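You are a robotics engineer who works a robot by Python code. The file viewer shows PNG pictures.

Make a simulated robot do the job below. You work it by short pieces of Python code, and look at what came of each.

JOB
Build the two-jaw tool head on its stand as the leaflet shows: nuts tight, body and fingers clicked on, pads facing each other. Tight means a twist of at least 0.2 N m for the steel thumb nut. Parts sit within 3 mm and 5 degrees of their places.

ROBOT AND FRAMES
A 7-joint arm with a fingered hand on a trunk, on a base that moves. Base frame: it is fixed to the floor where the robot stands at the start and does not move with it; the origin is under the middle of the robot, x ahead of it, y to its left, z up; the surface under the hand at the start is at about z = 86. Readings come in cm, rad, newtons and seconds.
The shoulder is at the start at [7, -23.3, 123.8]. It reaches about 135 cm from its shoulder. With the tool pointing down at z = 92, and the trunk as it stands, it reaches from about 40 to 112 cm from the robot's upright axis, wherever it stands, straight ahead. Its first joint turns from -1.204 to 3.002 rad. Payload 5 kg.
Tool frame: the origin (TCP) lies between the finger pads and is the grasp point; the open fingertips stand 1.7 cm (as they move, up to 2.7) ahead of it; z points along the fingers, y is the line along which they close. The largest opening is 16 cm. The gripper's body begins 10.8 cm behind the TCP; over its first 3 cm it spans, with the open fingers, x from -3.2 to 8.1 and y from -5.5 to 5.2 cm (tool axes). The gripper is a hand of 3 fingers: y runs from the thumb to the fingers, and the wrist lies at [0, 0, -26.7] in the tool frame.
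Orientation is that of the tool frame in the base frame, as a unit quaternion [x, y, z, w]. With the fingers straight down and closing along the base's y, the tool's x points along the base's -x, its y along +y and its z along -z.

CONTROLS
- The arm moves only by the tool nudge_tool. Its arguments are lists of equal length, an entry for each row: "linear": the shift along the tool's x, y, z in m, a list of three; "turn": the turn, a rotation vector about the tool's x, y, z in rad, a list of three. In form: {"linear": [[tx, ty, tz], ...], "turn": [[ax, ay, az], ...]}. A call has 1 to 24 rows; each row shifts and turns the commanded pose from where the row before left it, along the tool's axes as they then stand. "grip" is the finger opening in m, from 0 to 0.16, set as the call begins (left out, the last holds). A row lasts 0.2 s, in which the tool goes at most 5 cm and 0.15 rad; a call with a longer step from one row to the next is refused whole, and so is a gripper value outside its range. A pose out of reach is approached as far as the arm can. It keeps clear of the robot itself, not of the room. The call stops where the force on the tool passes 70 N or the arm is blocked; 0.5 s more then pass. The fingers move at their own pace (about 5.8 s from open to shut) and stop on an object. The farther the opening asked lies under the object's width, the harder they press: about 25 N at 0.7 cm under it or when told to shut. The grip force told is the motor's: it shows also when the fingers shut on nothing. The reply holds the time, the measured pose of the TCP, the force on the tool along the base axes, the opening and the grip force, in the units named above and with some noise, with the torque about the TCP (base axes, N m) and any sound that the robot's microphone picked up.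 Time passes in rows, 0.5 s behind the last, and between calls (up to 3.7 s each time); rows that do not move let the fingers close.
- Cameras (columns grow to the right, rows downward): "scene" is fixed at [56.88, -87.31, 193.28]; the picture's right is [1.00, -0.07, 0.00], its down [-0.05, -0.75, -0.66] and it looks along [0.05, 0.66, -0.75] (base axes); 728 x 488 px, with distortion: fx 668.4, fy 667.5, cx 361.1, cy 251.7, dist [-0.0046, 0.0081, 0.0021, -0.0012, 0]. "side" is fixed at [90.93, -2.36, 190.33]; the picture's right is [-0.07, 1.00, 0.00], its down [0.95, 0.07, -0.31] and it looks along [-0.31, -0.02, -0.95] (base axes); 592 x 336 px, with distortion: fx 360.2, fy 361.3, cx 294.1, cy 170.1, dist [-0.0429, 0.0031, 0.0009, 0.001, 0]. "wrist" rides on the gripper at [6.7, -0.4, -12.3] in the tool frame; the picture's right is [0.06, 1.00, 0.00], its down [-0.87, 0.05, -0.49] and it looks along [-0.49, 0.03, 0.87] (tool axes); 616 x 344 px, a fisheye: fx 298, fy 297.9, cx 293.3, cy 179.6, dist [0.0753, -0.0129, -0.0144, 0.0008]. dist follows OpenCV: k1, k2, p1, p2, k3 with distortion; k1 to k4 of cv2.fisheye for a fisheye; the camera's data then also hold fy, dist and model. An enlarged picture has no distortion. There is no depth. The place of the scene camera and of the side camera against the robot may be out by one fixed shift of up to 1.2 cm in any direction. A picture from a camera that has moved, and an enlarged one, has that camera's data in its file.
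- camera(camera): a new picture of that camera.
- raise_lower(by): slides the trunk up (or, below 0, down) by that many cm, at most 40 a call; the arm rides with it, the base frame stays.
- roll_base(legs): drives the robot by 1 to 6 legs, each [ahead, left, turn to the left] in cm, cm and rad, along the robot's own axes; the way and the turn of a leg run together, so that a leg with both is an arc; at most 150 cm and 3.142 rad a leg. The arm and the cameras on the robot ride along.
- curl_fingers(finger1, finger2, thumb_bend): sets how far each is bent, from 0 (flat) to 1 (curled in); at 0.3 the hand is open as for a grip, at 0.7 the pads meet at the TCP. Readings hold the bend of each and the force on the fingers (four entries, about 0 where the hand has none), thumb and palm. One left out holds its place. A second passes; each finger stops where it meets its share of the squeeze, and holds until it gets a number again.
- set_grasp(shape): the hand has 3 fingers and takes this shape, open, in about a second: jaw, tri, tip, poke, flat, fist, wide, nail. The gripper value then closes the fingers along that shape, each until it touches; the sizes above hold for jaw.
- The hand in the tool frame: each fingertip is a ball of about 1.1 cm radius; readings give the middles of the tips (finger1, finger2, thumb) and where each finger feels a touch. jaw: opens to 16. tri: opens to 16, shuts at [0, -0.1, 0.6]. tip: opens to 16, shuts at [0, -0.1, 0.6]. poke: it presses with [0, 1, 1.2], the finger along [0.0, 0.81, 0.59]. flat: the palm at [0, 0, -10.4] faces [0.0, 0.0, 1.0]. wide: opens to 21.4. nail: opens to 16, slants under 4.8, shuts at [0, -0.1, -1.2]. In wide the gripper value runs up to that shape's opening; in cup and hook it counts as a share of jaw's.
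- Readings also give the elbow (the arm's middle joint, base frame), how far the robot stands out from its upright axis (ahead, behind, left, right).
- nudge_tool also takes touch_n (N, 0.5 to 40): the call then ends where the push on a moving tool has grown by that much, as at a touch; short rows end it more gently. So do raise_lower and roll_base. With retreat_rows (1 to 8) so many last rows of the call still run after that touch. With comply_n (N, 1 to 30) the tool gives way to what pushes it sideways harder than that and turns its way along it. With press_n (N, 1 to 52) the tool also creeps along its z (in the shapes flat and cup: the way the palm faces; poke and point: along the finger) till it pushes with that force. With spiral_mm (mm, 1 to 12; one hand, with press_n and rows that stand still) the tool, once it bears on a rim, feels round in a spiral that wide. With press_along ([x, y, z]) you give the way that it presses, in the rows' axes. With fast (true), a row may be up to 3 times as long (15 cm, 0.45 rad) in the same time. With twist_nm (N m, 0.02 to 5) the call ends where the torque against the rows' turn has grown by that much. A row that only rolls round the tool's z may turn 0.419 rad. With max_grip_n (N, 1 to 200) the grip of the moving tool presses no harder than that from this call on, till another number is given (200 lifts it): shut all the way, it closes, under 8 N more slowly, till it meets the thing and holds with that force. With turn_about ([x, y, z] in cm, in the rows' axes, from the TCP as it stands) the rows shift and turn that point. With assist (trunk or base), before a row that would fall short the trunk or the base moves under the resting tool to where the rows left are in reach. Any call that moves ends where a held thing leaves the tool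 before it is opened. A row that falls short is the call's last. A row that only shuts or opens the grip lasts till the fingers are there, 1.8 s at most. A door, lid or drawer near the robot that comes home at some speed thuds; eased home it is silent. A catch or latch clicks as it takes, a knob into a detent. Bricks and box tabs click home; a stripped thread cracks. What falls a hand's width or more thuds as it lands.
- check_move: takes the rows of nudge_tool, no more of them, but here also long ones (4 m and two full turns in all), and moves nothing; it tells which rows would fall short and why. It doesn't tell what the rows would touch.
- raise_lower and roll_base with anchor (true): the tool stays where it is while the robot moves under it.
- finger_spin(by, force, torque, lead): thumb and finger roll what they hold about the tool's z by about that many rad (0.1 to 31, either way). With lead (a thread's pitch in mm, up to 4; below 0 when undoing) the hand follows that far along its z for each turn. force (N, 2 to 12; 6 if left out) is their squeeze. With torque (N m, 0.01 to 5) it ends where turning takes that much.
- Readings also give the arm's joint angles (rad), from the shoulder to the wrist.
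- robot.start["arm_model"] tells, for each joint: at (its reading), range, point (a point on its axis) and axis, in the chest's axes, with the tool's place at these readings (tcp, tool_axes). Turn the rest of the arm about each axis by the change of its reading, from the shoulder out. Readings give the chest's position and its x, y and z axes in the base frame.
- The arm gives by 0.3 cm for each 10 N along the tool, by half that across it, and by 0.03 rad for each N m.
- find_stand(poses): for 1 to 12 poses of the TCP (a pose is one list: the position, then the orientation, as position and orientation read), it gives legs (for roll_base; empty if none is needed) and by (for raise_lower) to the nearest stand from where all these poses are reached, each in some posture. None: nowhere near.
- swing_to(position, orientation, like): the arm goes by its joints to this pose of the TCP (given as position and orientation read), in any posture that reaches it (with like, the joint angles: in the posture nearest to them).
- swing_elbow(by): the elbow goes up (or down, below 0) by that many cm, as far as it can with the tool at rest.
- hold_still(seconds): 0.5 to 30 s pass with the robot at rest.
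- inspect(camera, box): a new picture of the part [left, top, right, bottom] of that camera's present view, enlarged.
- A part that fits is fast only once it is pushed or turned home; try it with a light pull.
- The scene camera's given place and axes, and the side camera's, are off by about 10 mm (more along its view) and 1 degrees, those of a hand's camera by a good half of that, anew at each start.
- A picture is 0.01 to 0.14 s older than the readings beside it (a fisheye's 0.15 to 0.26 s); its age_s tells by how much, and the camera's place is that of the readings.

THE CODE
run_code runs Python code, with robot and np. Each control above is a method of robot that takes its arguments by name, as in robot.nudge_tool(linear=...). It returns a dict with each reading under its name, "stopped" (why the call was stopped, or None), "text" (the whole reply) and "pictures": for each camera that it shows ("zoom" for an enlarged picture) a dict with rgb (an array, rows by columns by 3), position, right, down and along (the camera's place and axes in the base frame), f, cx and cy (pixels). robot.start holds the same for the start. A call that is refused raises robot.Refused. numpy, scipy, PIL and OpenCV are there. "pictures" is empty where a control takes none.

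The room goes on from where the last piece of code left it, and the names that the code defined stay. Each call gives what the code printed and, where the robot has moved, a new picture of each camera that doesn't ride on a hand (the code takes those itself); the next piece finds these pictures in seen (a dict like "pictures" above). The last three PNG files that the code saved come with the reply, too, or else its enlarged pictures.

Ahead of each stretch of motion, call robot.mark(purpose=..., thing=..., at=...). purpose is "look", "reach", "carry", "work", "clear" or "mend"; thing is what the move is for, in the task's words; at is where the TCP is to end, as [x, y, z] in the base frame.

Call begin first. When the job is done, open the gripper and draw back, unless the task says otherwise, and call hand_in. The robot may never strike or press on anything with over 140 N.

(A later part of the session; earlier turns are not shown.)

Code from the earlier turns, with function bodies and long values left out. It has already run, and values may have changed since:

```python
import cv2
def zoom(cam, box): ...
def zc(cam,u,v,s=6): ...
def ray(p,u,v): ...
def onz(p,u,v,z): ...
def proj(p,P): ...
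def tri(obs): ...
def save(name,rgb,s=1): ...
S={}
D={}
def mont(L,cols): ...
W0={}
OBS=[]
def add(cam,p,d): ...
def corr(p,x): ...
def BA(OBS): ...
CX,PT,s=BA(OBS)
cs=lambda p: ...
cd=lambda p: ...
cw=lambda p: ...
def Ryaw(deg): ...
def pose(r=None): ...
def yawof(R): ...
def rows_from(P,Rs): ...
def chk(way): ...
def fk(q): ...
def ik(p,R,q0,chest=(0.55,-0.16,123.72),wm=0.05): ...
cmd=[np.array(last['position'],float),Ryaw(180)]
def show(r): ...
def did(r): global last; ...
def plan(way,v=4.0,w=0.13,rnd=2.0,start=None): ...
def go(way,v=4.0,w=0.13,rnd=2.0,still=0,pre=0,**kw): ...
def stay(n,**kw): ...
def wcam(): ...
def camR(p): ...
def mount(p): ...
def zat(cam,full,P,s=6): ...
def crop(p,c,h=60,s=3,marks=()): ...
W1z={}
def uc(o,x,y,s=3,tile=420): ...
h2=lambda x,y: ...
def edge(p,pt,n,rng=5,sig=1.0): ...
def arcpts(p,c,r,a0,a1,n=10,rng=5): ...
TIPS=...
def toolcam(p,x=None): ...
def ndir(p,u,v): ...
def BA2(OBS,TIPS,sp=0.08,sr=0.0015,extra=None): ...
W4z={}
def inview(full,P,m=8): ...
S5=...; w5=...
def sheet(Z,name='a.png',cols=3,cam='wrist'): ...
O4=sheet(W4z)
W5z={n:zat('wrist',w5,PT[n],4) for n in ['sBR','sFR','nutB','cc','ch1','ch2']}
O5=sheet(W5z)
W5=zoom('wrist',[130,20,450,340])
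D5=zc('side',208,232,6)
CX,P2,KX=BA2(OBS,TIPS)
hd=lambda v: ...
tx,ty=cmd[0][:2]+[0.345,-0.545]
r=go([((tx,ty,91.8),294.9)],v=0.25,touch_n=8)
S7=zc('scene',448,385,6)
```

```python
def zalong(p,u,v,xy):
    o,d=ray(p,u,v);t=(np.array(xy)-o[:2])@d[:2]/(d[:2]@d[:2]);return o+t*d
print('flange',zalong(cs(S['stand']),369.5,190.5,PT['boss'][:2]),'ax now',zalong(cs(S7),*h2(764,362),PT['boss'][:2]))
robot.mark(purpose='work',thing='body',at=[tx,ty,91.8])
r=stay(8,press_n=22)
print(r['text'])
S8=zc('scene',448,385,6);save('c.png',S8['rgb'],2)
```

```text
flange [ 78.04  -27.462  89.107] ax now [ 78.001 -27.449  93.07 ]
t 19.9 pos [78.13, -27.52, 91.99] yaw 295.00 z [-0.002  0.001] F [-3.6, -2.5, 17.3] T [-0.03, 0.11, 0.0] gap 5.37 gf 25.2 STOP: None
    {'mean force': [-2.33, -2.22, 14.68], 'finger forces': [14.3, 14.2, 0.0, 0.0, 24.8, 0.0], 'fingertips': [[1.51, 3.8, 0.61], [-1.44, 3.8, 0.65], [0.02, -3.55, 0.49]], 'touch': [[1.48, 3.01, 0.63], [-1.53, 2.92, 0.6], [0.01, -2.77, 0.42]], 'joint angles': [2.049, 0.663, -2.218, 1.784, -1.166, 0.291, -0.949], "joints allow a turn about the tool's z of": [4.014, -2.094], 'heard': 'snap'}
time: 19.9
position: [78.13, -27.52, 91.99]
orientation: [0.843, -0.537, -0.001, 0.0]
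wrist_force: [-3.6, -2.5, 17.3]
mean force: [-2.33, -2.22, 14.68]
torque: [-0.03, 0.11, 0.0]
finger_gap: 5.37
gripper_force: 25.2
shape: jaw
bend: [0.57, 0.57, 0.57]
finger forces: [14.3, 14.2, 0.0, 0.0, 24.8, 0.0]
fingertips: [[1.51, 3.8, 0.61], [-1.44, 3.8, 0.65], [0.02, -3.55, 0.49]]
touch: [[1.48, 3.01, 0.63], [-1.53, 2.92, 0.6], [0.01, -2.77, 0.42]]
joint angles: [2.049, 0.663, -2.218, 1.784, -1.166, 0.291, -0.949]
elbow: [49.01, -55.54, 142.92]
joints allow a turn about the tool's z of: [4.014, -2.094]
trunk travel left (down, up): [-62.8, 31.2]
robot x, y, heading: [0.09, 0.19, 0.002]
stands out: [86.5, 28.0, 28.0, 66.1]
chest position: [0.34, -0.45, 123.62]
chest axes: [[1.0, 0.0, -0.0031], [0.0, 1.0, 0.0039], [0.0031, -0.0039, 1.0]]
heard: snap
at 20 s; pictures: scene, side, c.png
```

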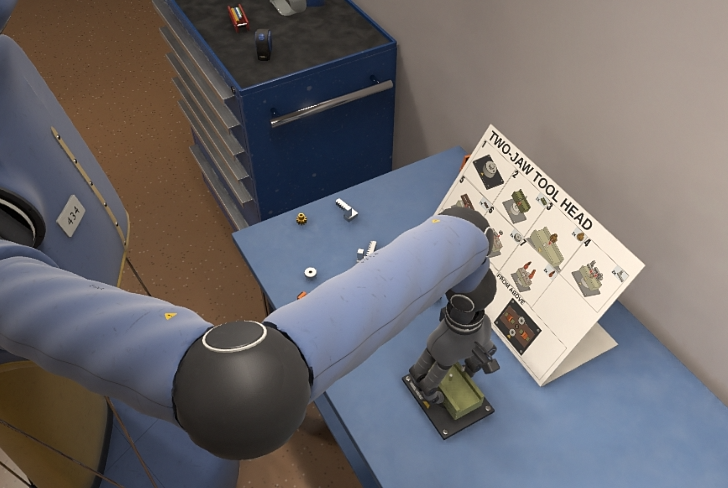

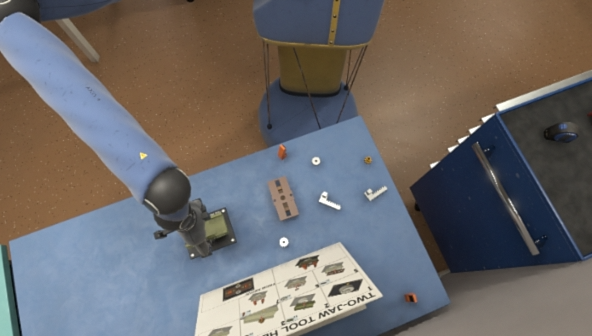

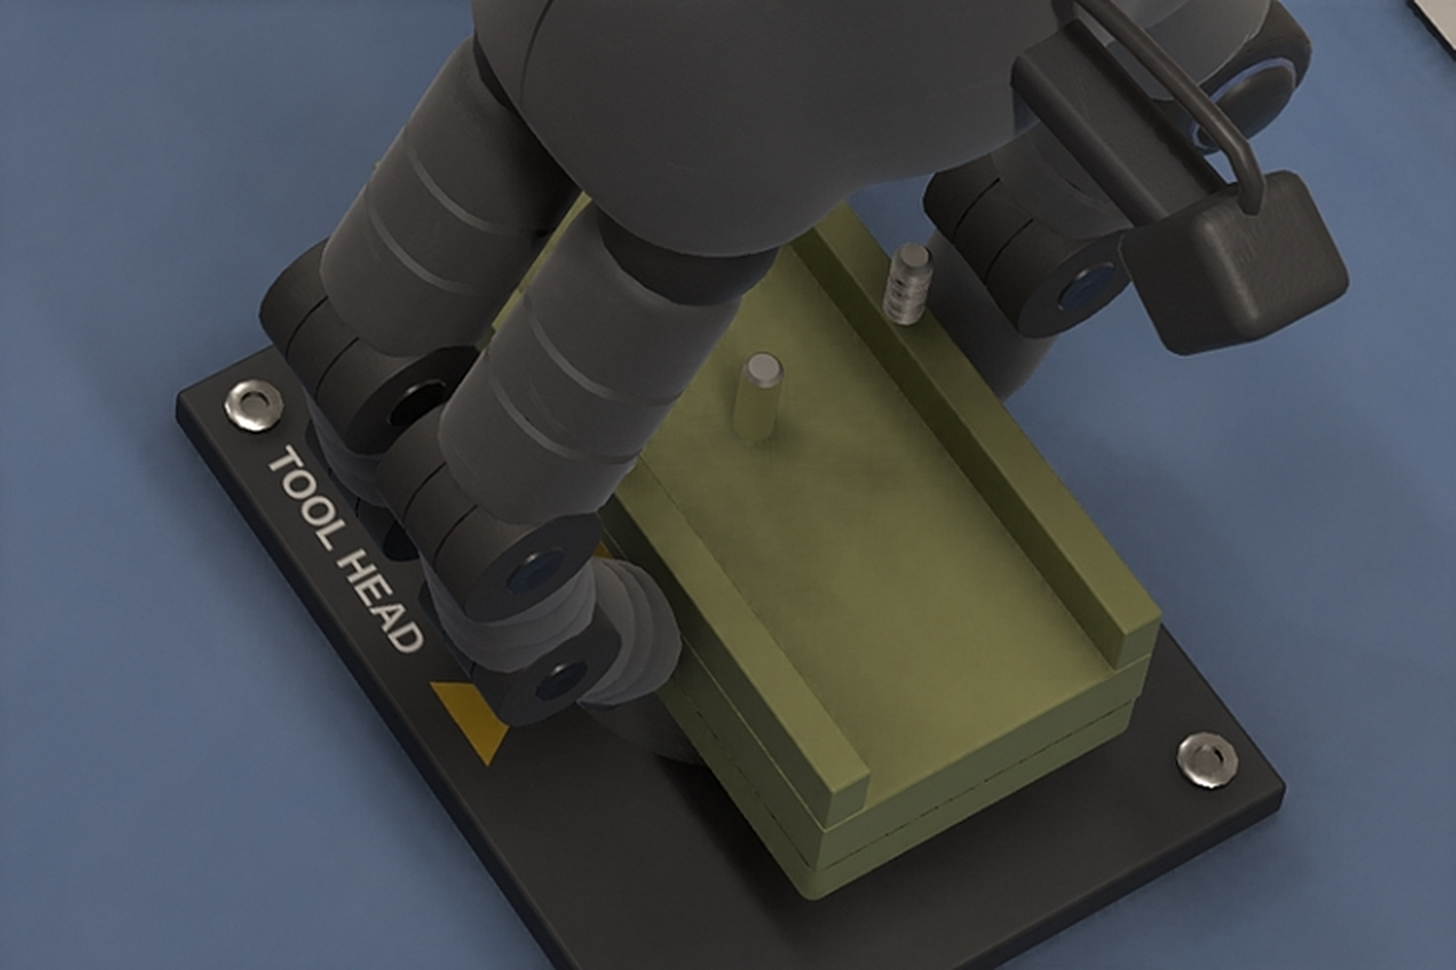

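```python
def up(d,n=2,still=2,**kw):
    r=did(robot.nudge_tool(linear=[[0,0,-d/100/n]]*n+[[0,0,0]]*still,turn=[[0,0,0]]*(n+still),**kw));return r
robot.mark(purpose='work',thing='body',at=[tx,ty,92.2])
r=up(0.25)
f=r['mean force'][2]
if f>-6: r=up((f+10.5)*0.03)
S9=zc('scene',448,385,6)
save('c.png',mont([S8['rgb'],S9['rgb']],2))
print(cv2.phaseCorrelate(*[cv2.cvtColor(p['rgb'][250:440,350:600],cv2.COLOR_RGB2GRAY).astype(np.float32) for p in (S8,S9)]))
```

```text
t 20.8 pos [78.13, -27.52, 92.01] yaw 295.00 z [-0.002  0.001] F [-2.8, -2.6, 13.0] T [-0.03, 0.05, 0.02] gap 5.37 gf 24.6 STOP: None
    {'mean force': [-3.02, -2.56, 13.07], 'finger forces': [14.1, 14.1, 0.1, 0.0, 24.2, 0.0], 'fingertips': [[1.51, 3.8, 0.61], [-1.44, 3.8, 0.65], [0.02, -3.55, 0.49]], 'touch': [[1.43, 3.03, 0.6], [-1.54, 2.96, 0.61], [-0.03, -2.78, 0.38]], 'joint angles': [2.049, 0.663, -2.218, 1.784, -1.166, 0.291, -0.948], "joints allow a turn about the tool's z of": [4.014, -2.094]}
t 21.7 pos [78.15, -27.48, 91.95] yaw 294.91 z [-0.004  0.   ] F [-1.6, -3.0, -3.7] T [-0.02, -0.02, -0.01] gap 5.37 gf 24.6 STOP: None
    {'mean force': [-1.92, -3.14, -1.99], 'finger forces': [13.0, 13.0, 0.0, 0.0, 23.2, 0.0], 'fingertips': [[1.51, 3.8, 0.61], [-1.44, 3.8, 0.65], [0.02, -3.55, 0.49]], 'touch': [[1.49, 3.0, 0.6], [-1.51, 3.01, 0.6], [0.04, -2.88, 0.39]], 'joint angles': [2.053, 0.665, -2.217, 1.789, -1.169, 0.291, -0.946], "joints allow a turn about the tool's z of": [4.014, -2.094]}
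((0.024457784488575385, 0.027791898700698425), 1.0272377643585204)
at 22 s; pictures: scene, side, c.png
```

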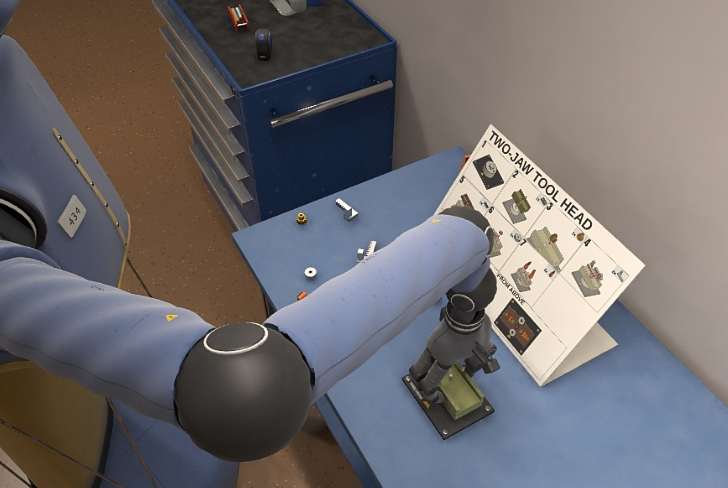

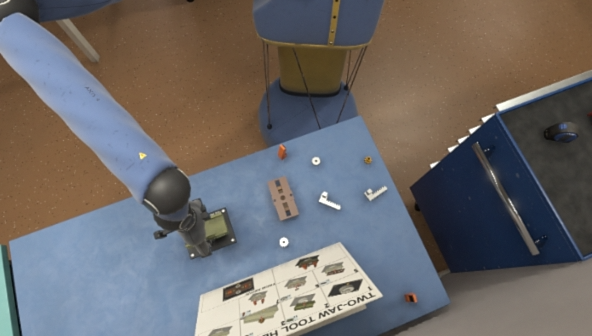

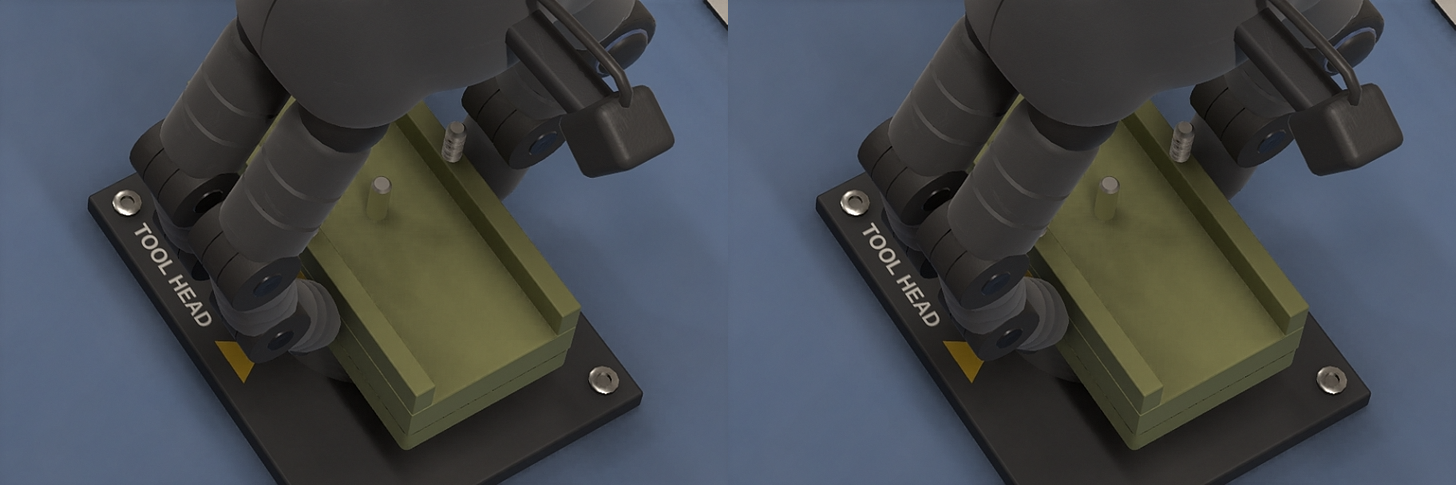

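```python
r=up(0.3,still=3)
S9=zc('scene',448,385,6)
print(cv2.phaseCorrelate(*[cv2.cvtColor(p['rgb'][250:440,350:600],cv2.COLOR_RGB2GRAY).astype(np.float32) for p in (S8,S9)]))
W9=zoom('wrist',[130,20,450,340]);mount(W9);save('b.png',W9['rgb'],2)
```

```text
t 22.8 pos [78.14, -27.49, 91.98] yaw 294.91 z [-0.002  0.001] F [-0.3, -2.8, -9.5] T [0.04, -0.04, 0.01] gap 5.35 gf 25.3 STOP: None
    {'mean force': [-0.65, -3.09, -8.9], 'finger forces': [12.0, 11.8, 0.0, 0.1, 22.3, 0.0], 'fingertips': [[1.51, 3.8, 0.61], [-1.44, 3.8, 0.65], [0.04, -3.7, 0.43]], 'touch': [[1.5, 2.94, 0.57], [-1.52, 3.03, 0.64], [-0.06, -2.83, 0.32]], 'joint angles': [2.053, 0.667, -2.215, 1.791, -1.171, 0.29, -0.944], "joints allow a turn about the tool's z of": [4.014, -2.094]}
((0.004049664641001982, 0.013885185621262508), 1.0224079860051474)
mount [  6.857  -0.266 -12.352] [-0.413 -0.386  1.471]  vs cmd [  6.713  -0.175 -12.52 ] [-0.415 -0.387  1.471]
at 23 s; pictures: scene, side, b.png
```

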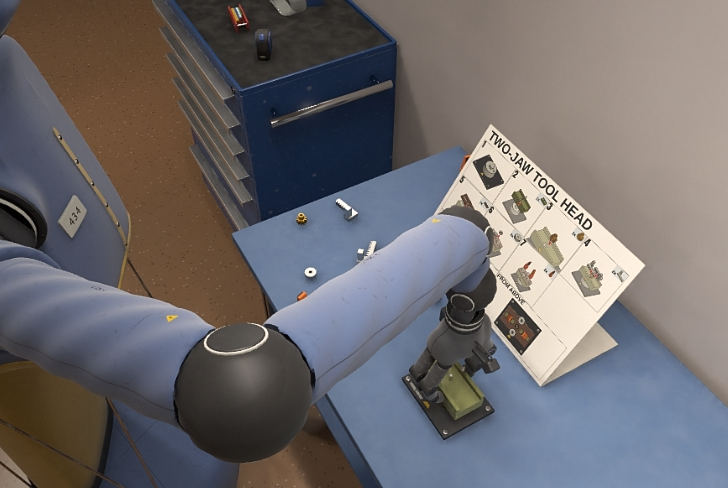

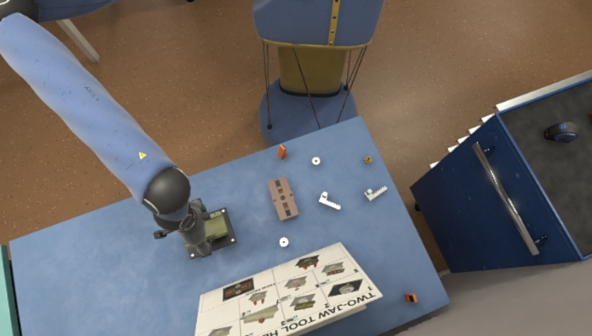

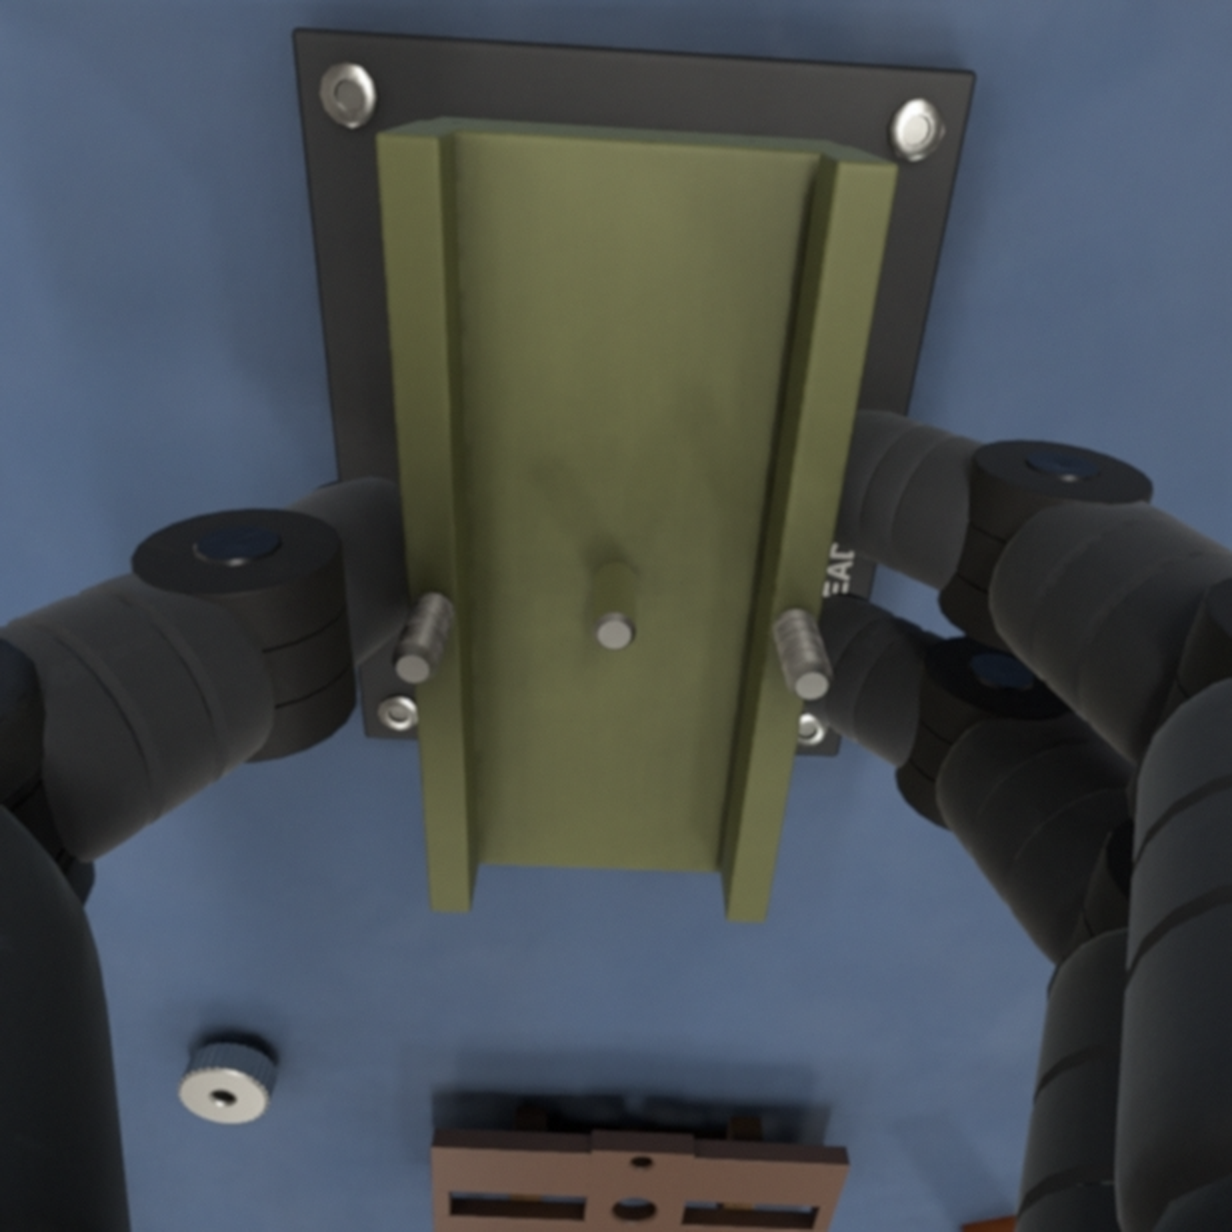

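```python
add('wrist',W9,dict(Ax=h2(615,634),Sb=h2(412.5,668),Sf=h2(811,685),B1=h2(377.5,135),B2=h2(897.5,166),B3=h2(432,909.5),B4=h2(767,921.5),sBR=h2(348,95.5),sFR=h2(916.5,130),sBL=h2(398,713),nutB=h2(223,1098.5),ch2=h2(641.5,1163),cc=h2(633.5,1210)))
add('scene',S8,dict(Ax=h2(763.5,367.5),Sb=h2(914,254.5),B1=h2(1162,614),B2=h2(836,793)))
def cwk(p):
    k=tuple(p['position']);return corr(p,CX['wrist']+KX.get(k,np.zeros(6)))
def ortho(p,c,z,yaw,hx,hy,ppc=80,grid=0.5):
    t=np.radians(yaw);ex=np.array([np.cos(t),np.sin(t),0]);ey=np.array([-np.sin(t),np.cos(t),0])
    xs=np.arange(int(2*hx*ppc)+1)/ppc-hx;ys=hy-np.arange(int(2*hy*ppc)+1)/ppc
    X,Y=np.meshgrid(xs,ys);P=np.array([c[0],c[1],z])+X[...,None]*ex+Y[...,None]*ey
    uv=proj(p,P.reshape(-1,3)).reshape(X.shape+(2,)).astype(np.float32)
    im=cv2.remap(p['rgb'],uv[...,0],uv[...,1],cv2.INTER_CUBIC)
    if grid:
        for gx in np.arange(-np.floor(hx/grid)*grid,hx+1e-6,grid):
            for gy in np.arange(-np.floor(hy/grid)*grid,hy+1e-6,grid):
                q=(int(round((gx+hx)*ppc)),int(round((hy-gy)*ppc)))
                if abs(gx)<1e-6 and abs(gy)<1e-6: cv2.drawMarker(im,q,(255,0,0),cv2.MARKER_CROSS,15,1)
                else: cv2.circle(im,q,1,(255,0,0) if (abs(gx-round(gx))<1e-6 and abs(gy-round(gy))<1e-6) else (255,160,0),-1)
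    return im
sr,dr=S['rackA'],D['racks']
add('scene',sr,dict(r1e=(492,311),r1c=(451,445),r1d=(373,434),r2e=(268,53),r2c=(381,141),r2d=(331,176)))
add('side',dr,dict(r1e=(221,243),r1c=(96.5,192),r2e=(507.5,118),r2c=(404,188),r2d=(370,143)))
add('wrist',W0['racks'],dict(r1e=(285.5,410),r2e=(523,288),r2c=(432,359)))
CX,P2,KX=BA2(OBS,TIPS);PT.update(P2);print(CX)
for n in ['Ax','Sb','Sf','B1','B2','boss','gear','nutA','nutB','r1','r1e','r1c','r2','r2e','r2c','r2d','b1','ax','st1']:
    if n in P2: print(n,P2[n])
y1=hd(PT['r1e']-PT['r1c']);y2=hd(PT['r2e']-PT['r2c']);print(y1,y2)
print('table',zalong(cs(sr),450,462,PT['r1c'][:2]),zalong(cs(S['body']),*h2(283,629),PT['b1'][:2]))
zr=PT['r1c'][2]
save('a.png',mont([ortho(p,PT['r1'],zr,y1,6,3,60) for p in (cs(sr),cd(dr),cwk(W0['racks']),cwk(W1z['r1']))],2))
save('b.png',mont([crop(W4z['gear'],O4['gear']+[40,55],60,6)[0],crop(S['gear'],(342,88),60,6)[0]],2))
```

```text
rms 0.7622248902233187 [('side', 'r2d', np.float64(2.9)), ('side', 'r1', np.float64(1.9)), ('wrist', 'b4', np.float64(1.8)), ('scene', 'ch2', np.float64(1.8)), ('scene', 'r2d', np.float64(1.7))]
{'scene': array([ 0.515, -1.329, -0.847,  0.001,  0.005,  0.003]), 'side': array([ 0.758, -0.848, -1.033, -0.006,  0.   , -0.003]), 'wrist': array([ 0.251,  0.148, -0.001, -0.008,  0.002,  0.008])}
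Ax [ 77.962 -27.484  92.998]
Sb [ 80.28  -26.346  93.973]
B1 [ 83.099 -31.662  92.511]
B2 [ 77.908 -34.116  92.569]
boss [ 77.969 -27.471  89.985]
gear [52.392 18.622 88.011]
nutA [53.98   2.629 87.216]
nutB [79.118 -5.303 87.247]
r1 [64.71   5.699 89.492]
r1e [68.57  10.386 86.879]
r1c [66.489  4.107 86.883]
r2 [62.913 18.668 89.367]
r2e [61.154 24.514 86.88 ]
r2c [65.165 19.336 86.952]
r2d [63.098 17.601 87.005]
b1 [73.661 25.098 89.234]
ax [79.639 22.264 89.645]
st1 [77.648 20.654 90.704]
71.65709008568079 127.75448322580318
table [66.492  4.107 85.928] [73.741 25.087 85.809]
at 23 s; pictures: a.png, b.png
```

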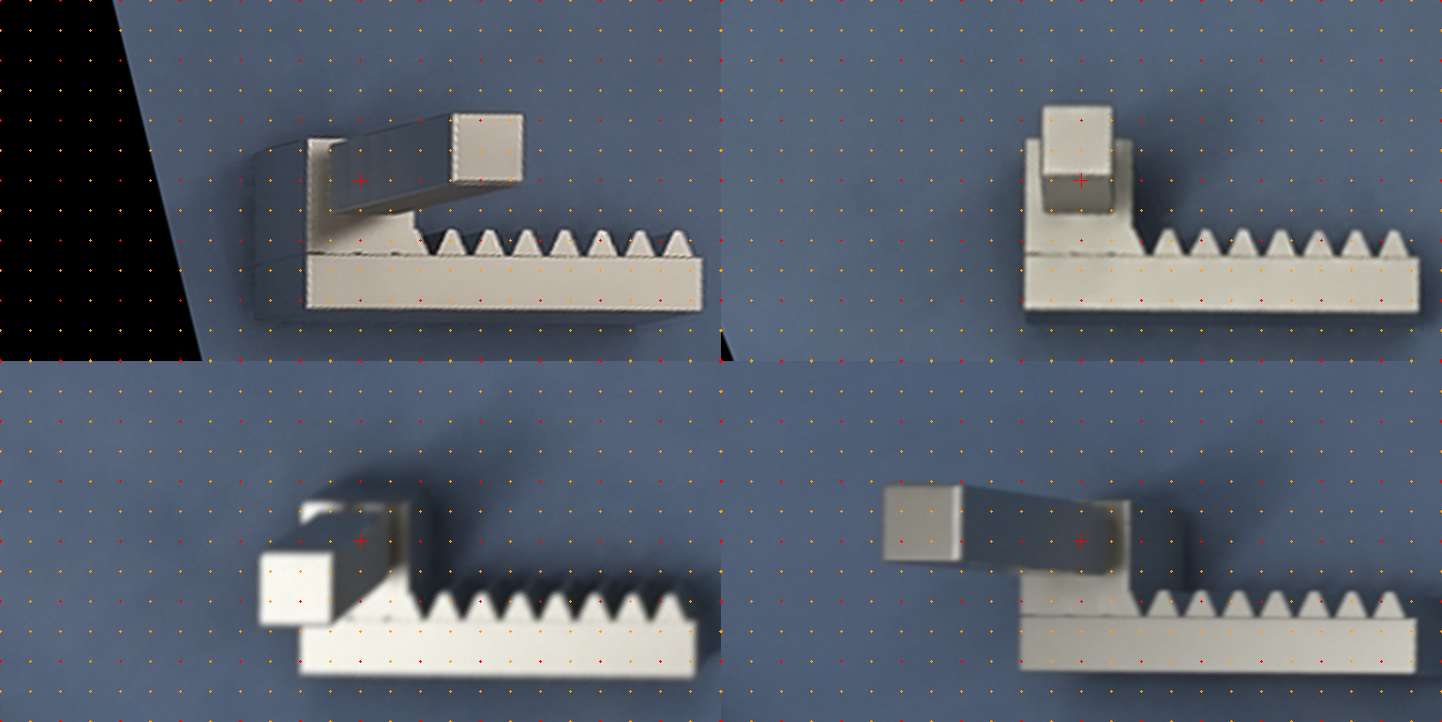

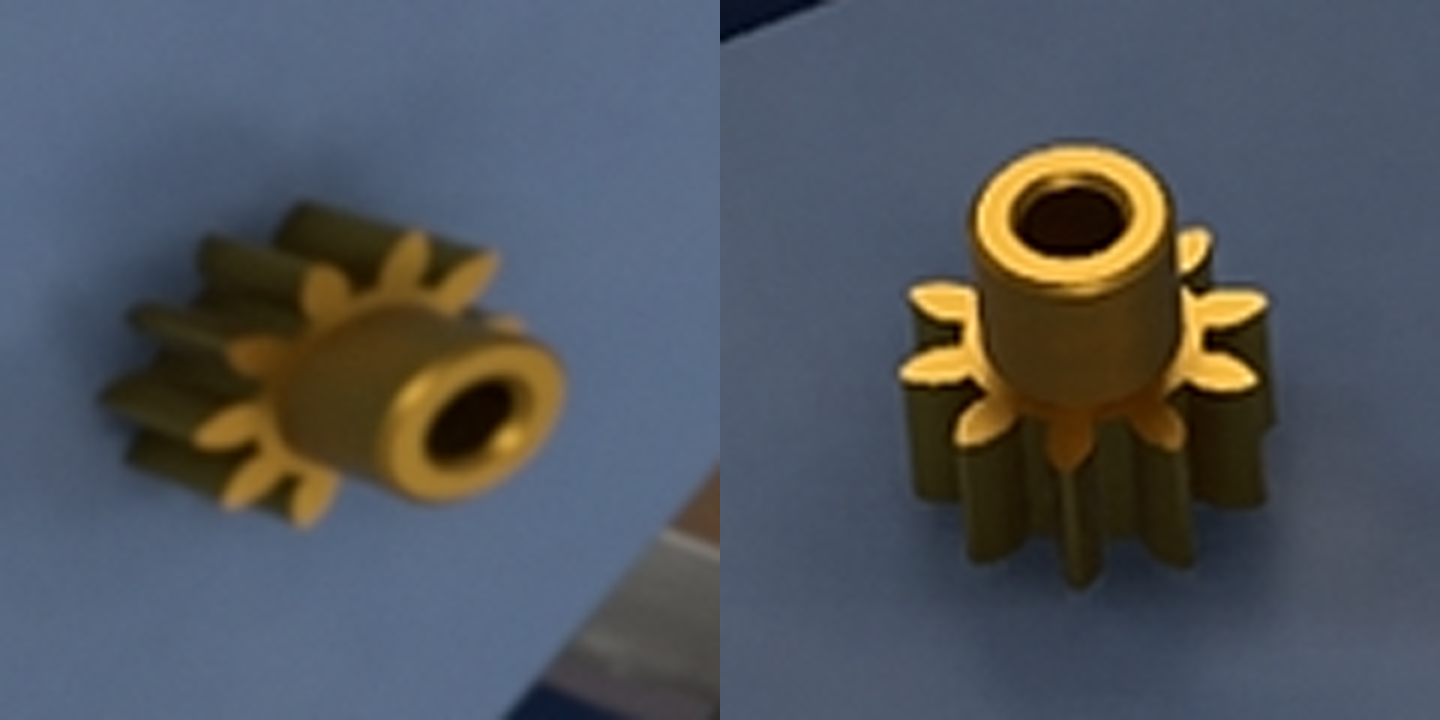

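```python
robot.mark(purpose='clear',thing='body',at=[77,-26,99])
r=did(robot.set_grasp(shape='tip'))
cmd[0]=np.array([tx,ty,r['position'][2]])
TZ=85.88
save('a.png',mont([ortho(p,PT['gear'],TZ+1.05,0,1.6,1.6,120) for p in (cs(S['gear']),cd(D['gear']),cwk(W0['racks']))],3))
w=wcam();save('b.png',w['rgb'],2)
```

```text
t 23.7 pos [78.16, -27.46, 92.24] yaw 295.00 z [-0.002  0.001] F [-0.4, -0.2, 0.3] T [-0.01, 0.03, -0.02] gap 14.92 gf 0.1 STOP: None
    {'finger forces': [0.0, 0.0, 0.0, 0.1, 0.1, 0.1], 'fingertips': [[1.53, 8.55, 0.75], [-1.54, 8.51, 0.79], [0.0, -8.78, 0.57]], 'joint angles': [2.054, 0.665, -2.213, 1.789, -1.171, 0.293, -0.946]}
at 24 s; pictures: scene, side, a.png, b.png
```

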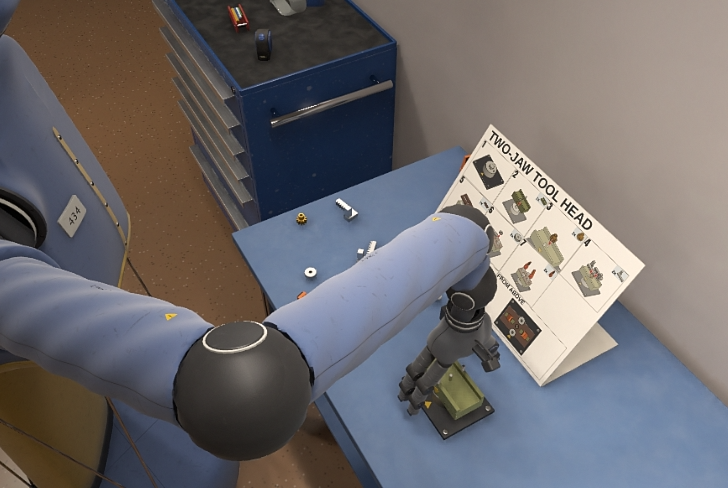

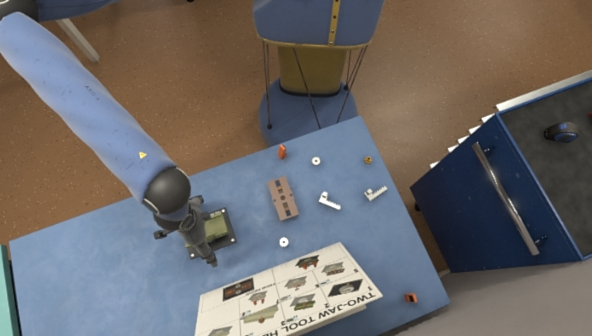

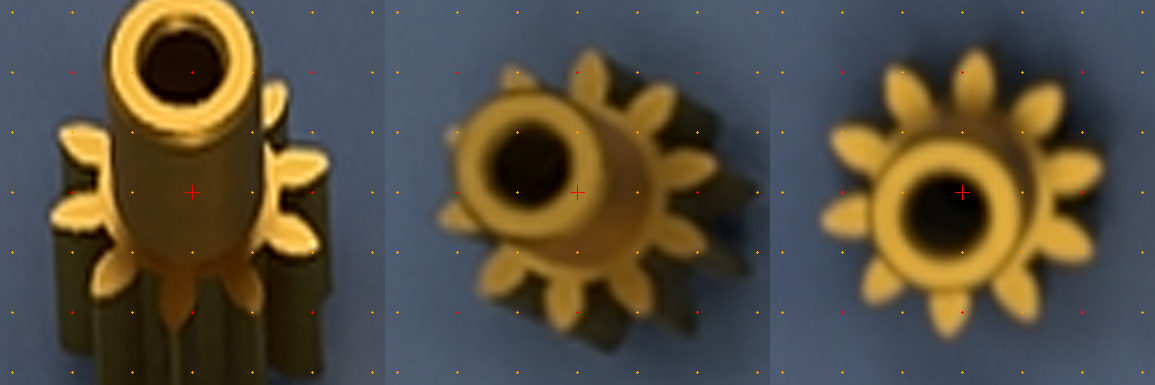

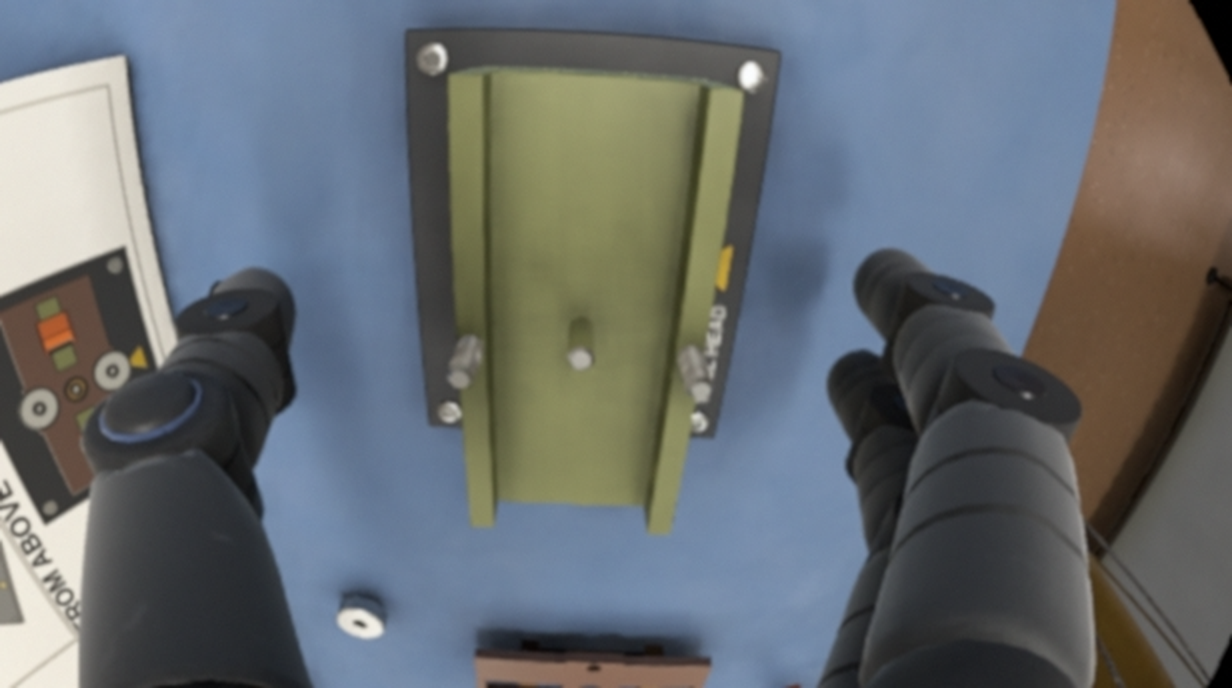

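```python
gx,gy=PT['gear'][:2]
robot.mark(purpose='reach',thing='pinion',at=[gx,gy,88.4])
r=go([((tx,ty,98),295),((66,-6,101),240),((gx+1,gy-2,98),194),((gx+.1,gy-.1,93),191.3)],v=4.6,w=0.145,grip=0.032)
w10=wcam();mount(w10);save('a.png',w10['rgb'],2)
S10=zc('scene',448,385,6);D10=zc('side',208,232,6)
save('b.png',mont([cv2.resize(p['rgb'],None,fx=2,fy=2,interpolation=cv2.INTER_CUBIC) for p in (S10,D10)],1))
save('c.png',zc('scene',302,195,6)['rgb'],2)
```

```text
t 27.7 pos [52.21, 18.74, 92.86] yaw 191.36 z [-0.004 -0.004] F [-0.5, 0.3, 0.4] T [0.0, -0.02, 0.0] gap 3.19 gf 0.0 STOP: None
    {'finger forces': [0.0, 0.0, 0.0, 0.0, 0.0, 0.1], 'fingertips': [[1.57, 2.64, 0.54], [-1.52, 2.59, 0.57], [0.01, -2.69, 0.49]], 'joint angles': [1.936, 0.024, -1.81, 2.025, -1.21, 0.23, 1.799], "joints allow a turn about the tool's z of": [1.222, -4.887]}
mount [  6.677  -0.773 -12.268] [-0.413 -0.385  1.47 ]  vs cmd [  6.856  -0.467 -12.16 ] [-0.407 -0.384  1.469]
at 28 s; pictures: scene, side, a.png, b.png, c.png
```

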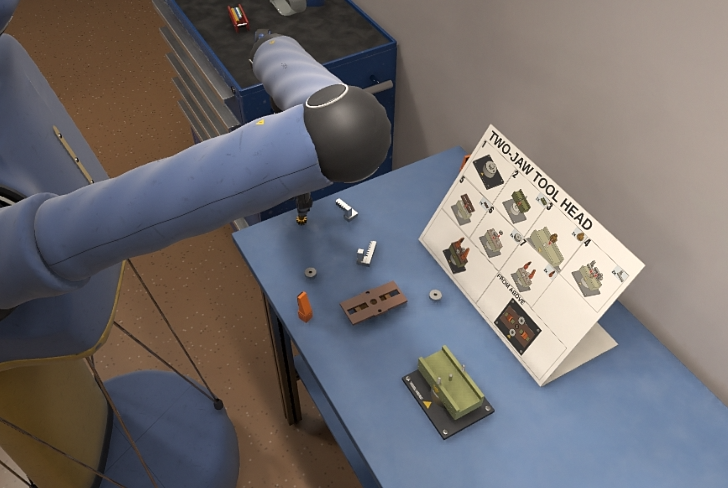

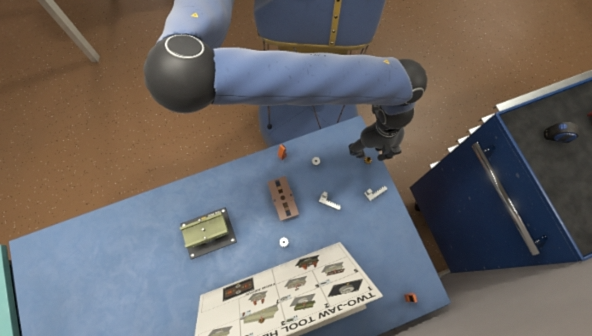

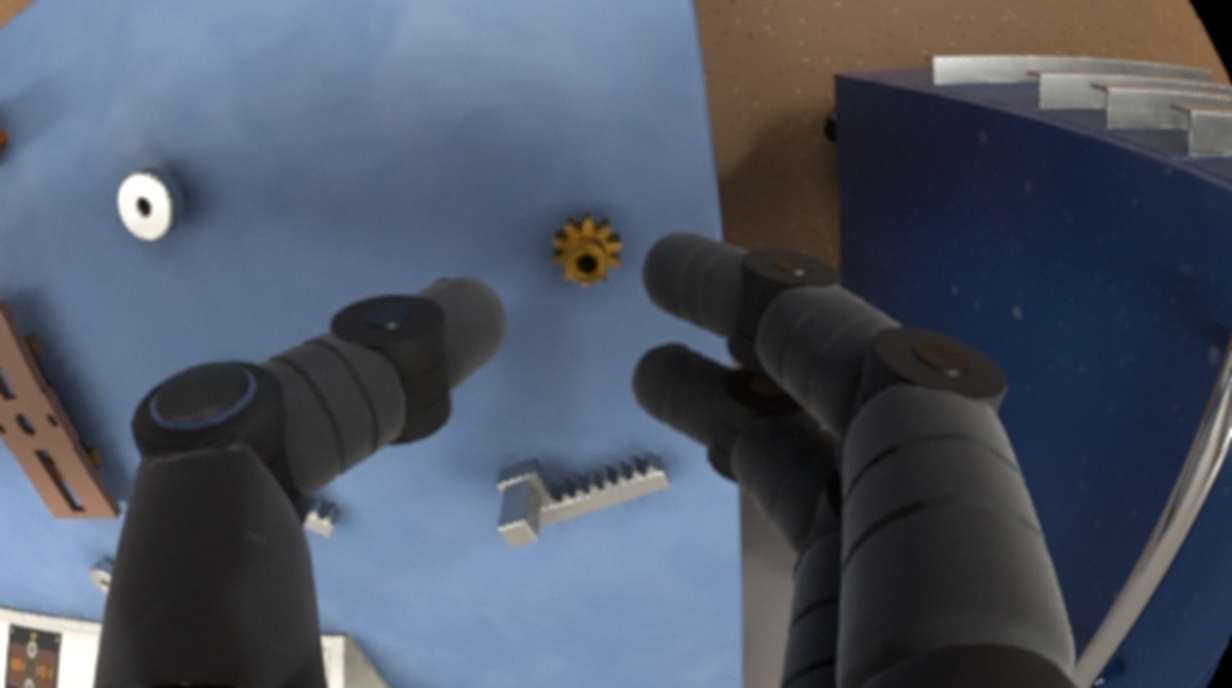

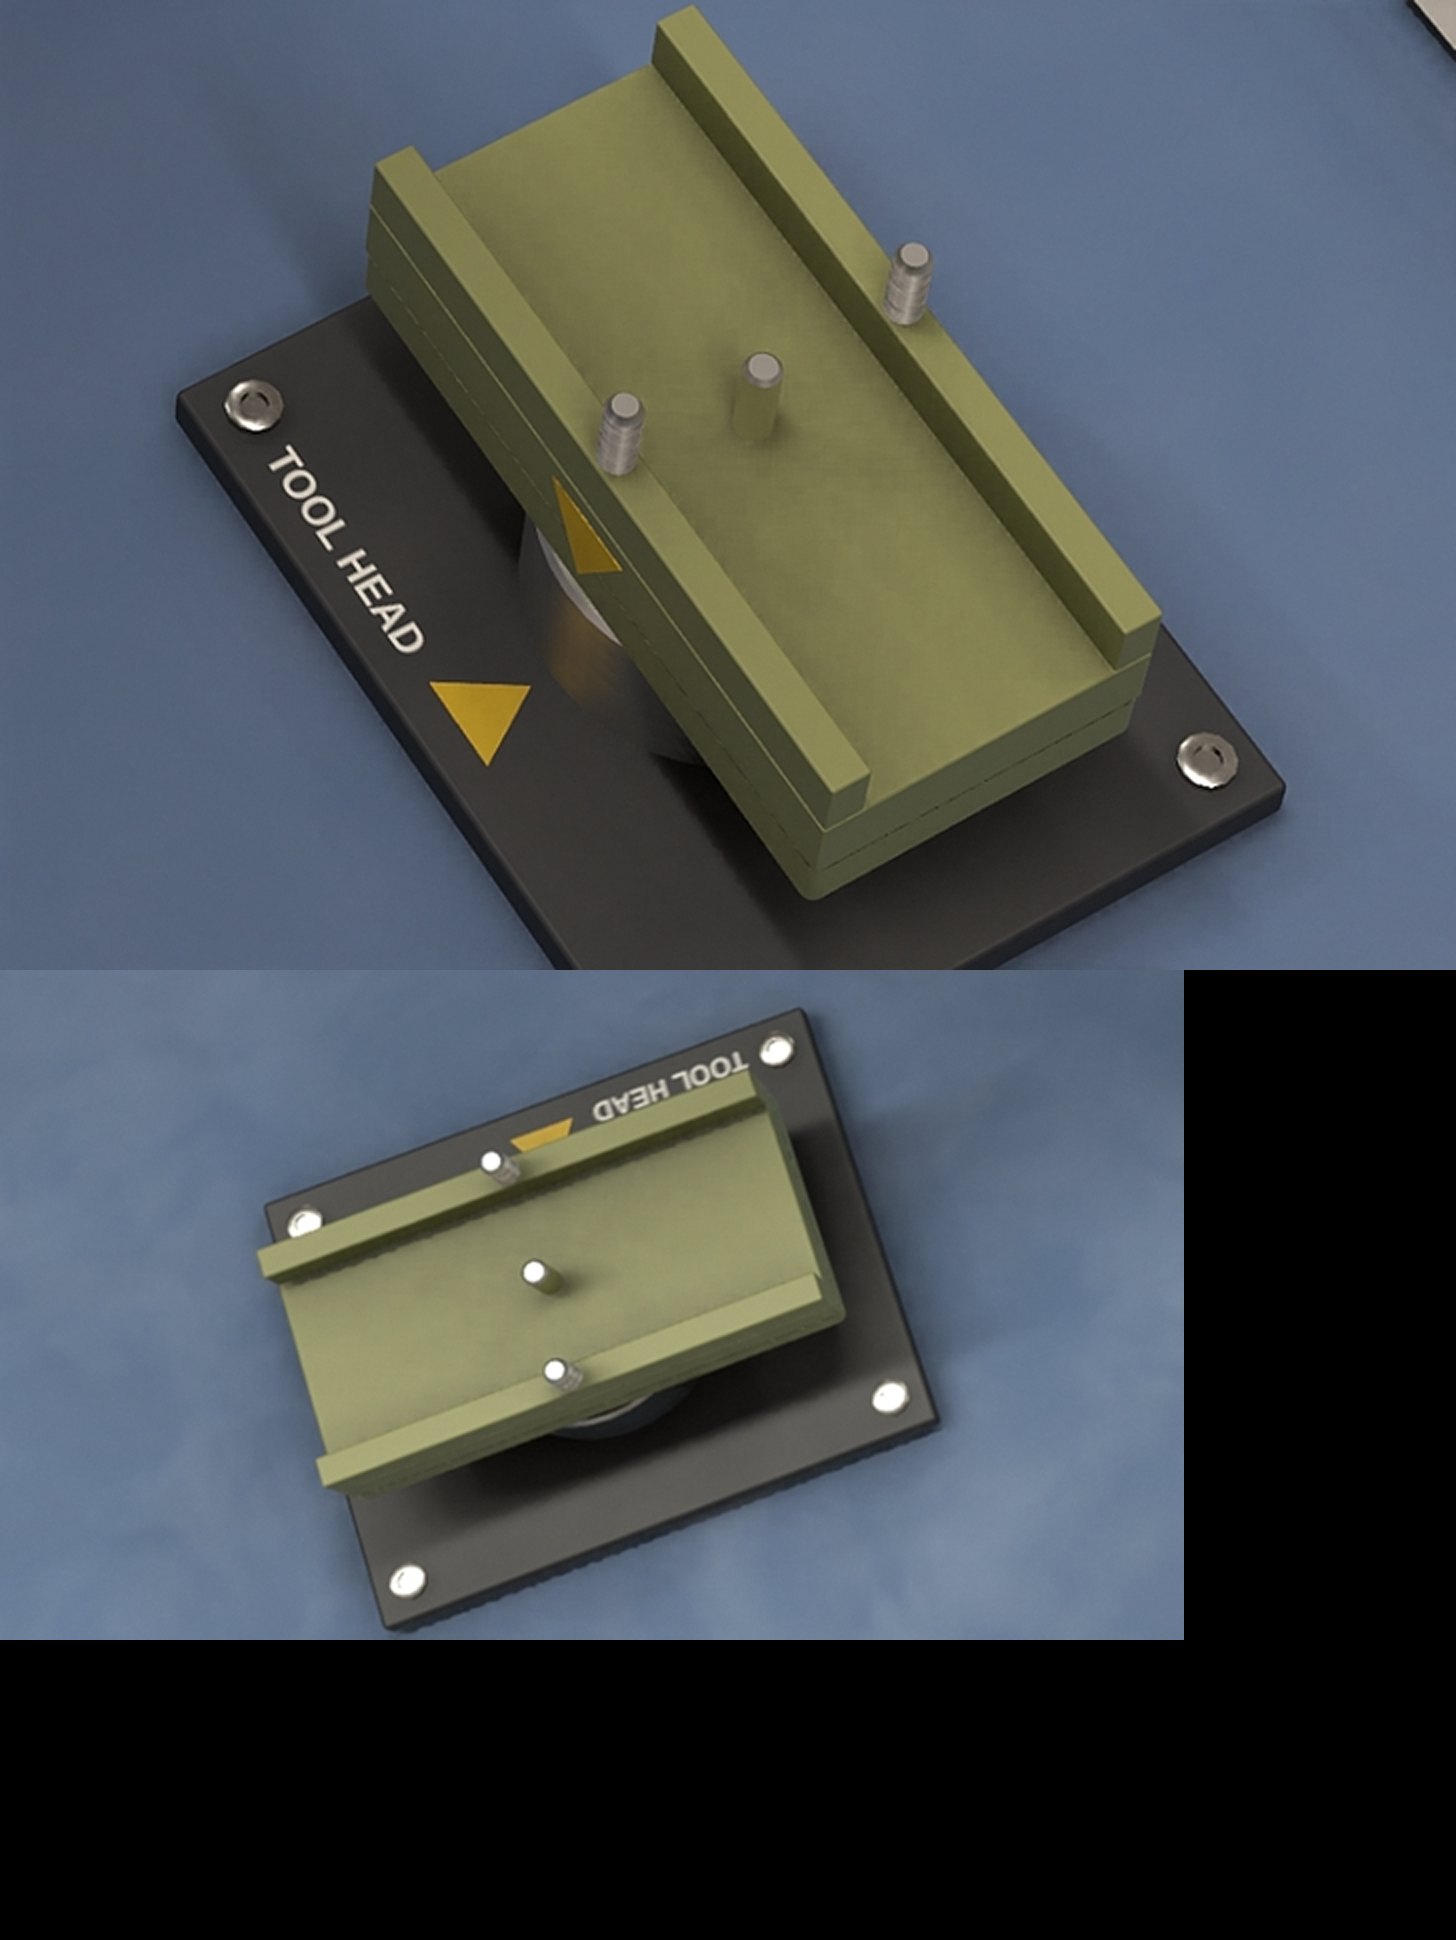

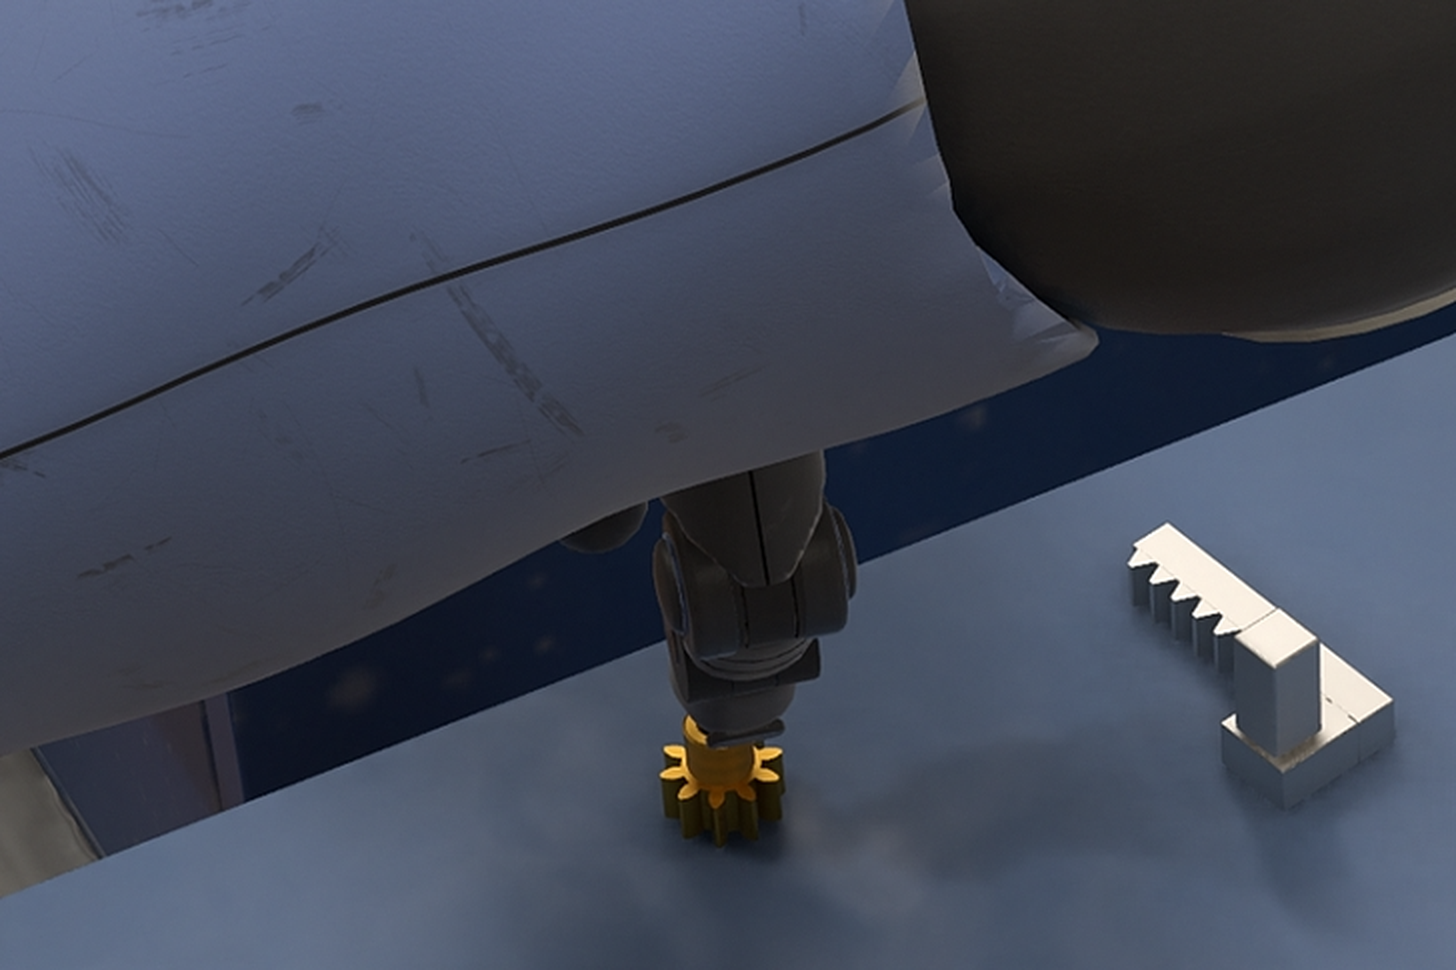

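```python
add('scene',S10,dict(Sf=h2(625,405.5),B3=h2(694,5),B4=h2(377,162)))
add('side',D10,dict(Sf=h2(490.5,191.5),Ax=h2(533.5,302),Sb=h2(554,400.5),B1=h2(325,517),B2=h2(257,282),B3=h2(823,327),B4=h2(748,97)))
W10z={n:zat('wrist',w10,PT[n],3) for n in ['gear','nutA','r2','r2e','cc','ch1']}
O10=sheet(W10z)
W10=zoom('wrist',[220,90,380,250]);save('b.png',W10['rgb'],2)
save('c.png',zc('side',372,150,6)['rgb'],2.5)
```

```text
at 28 s; pictures: a.png, b.png, c.png
```

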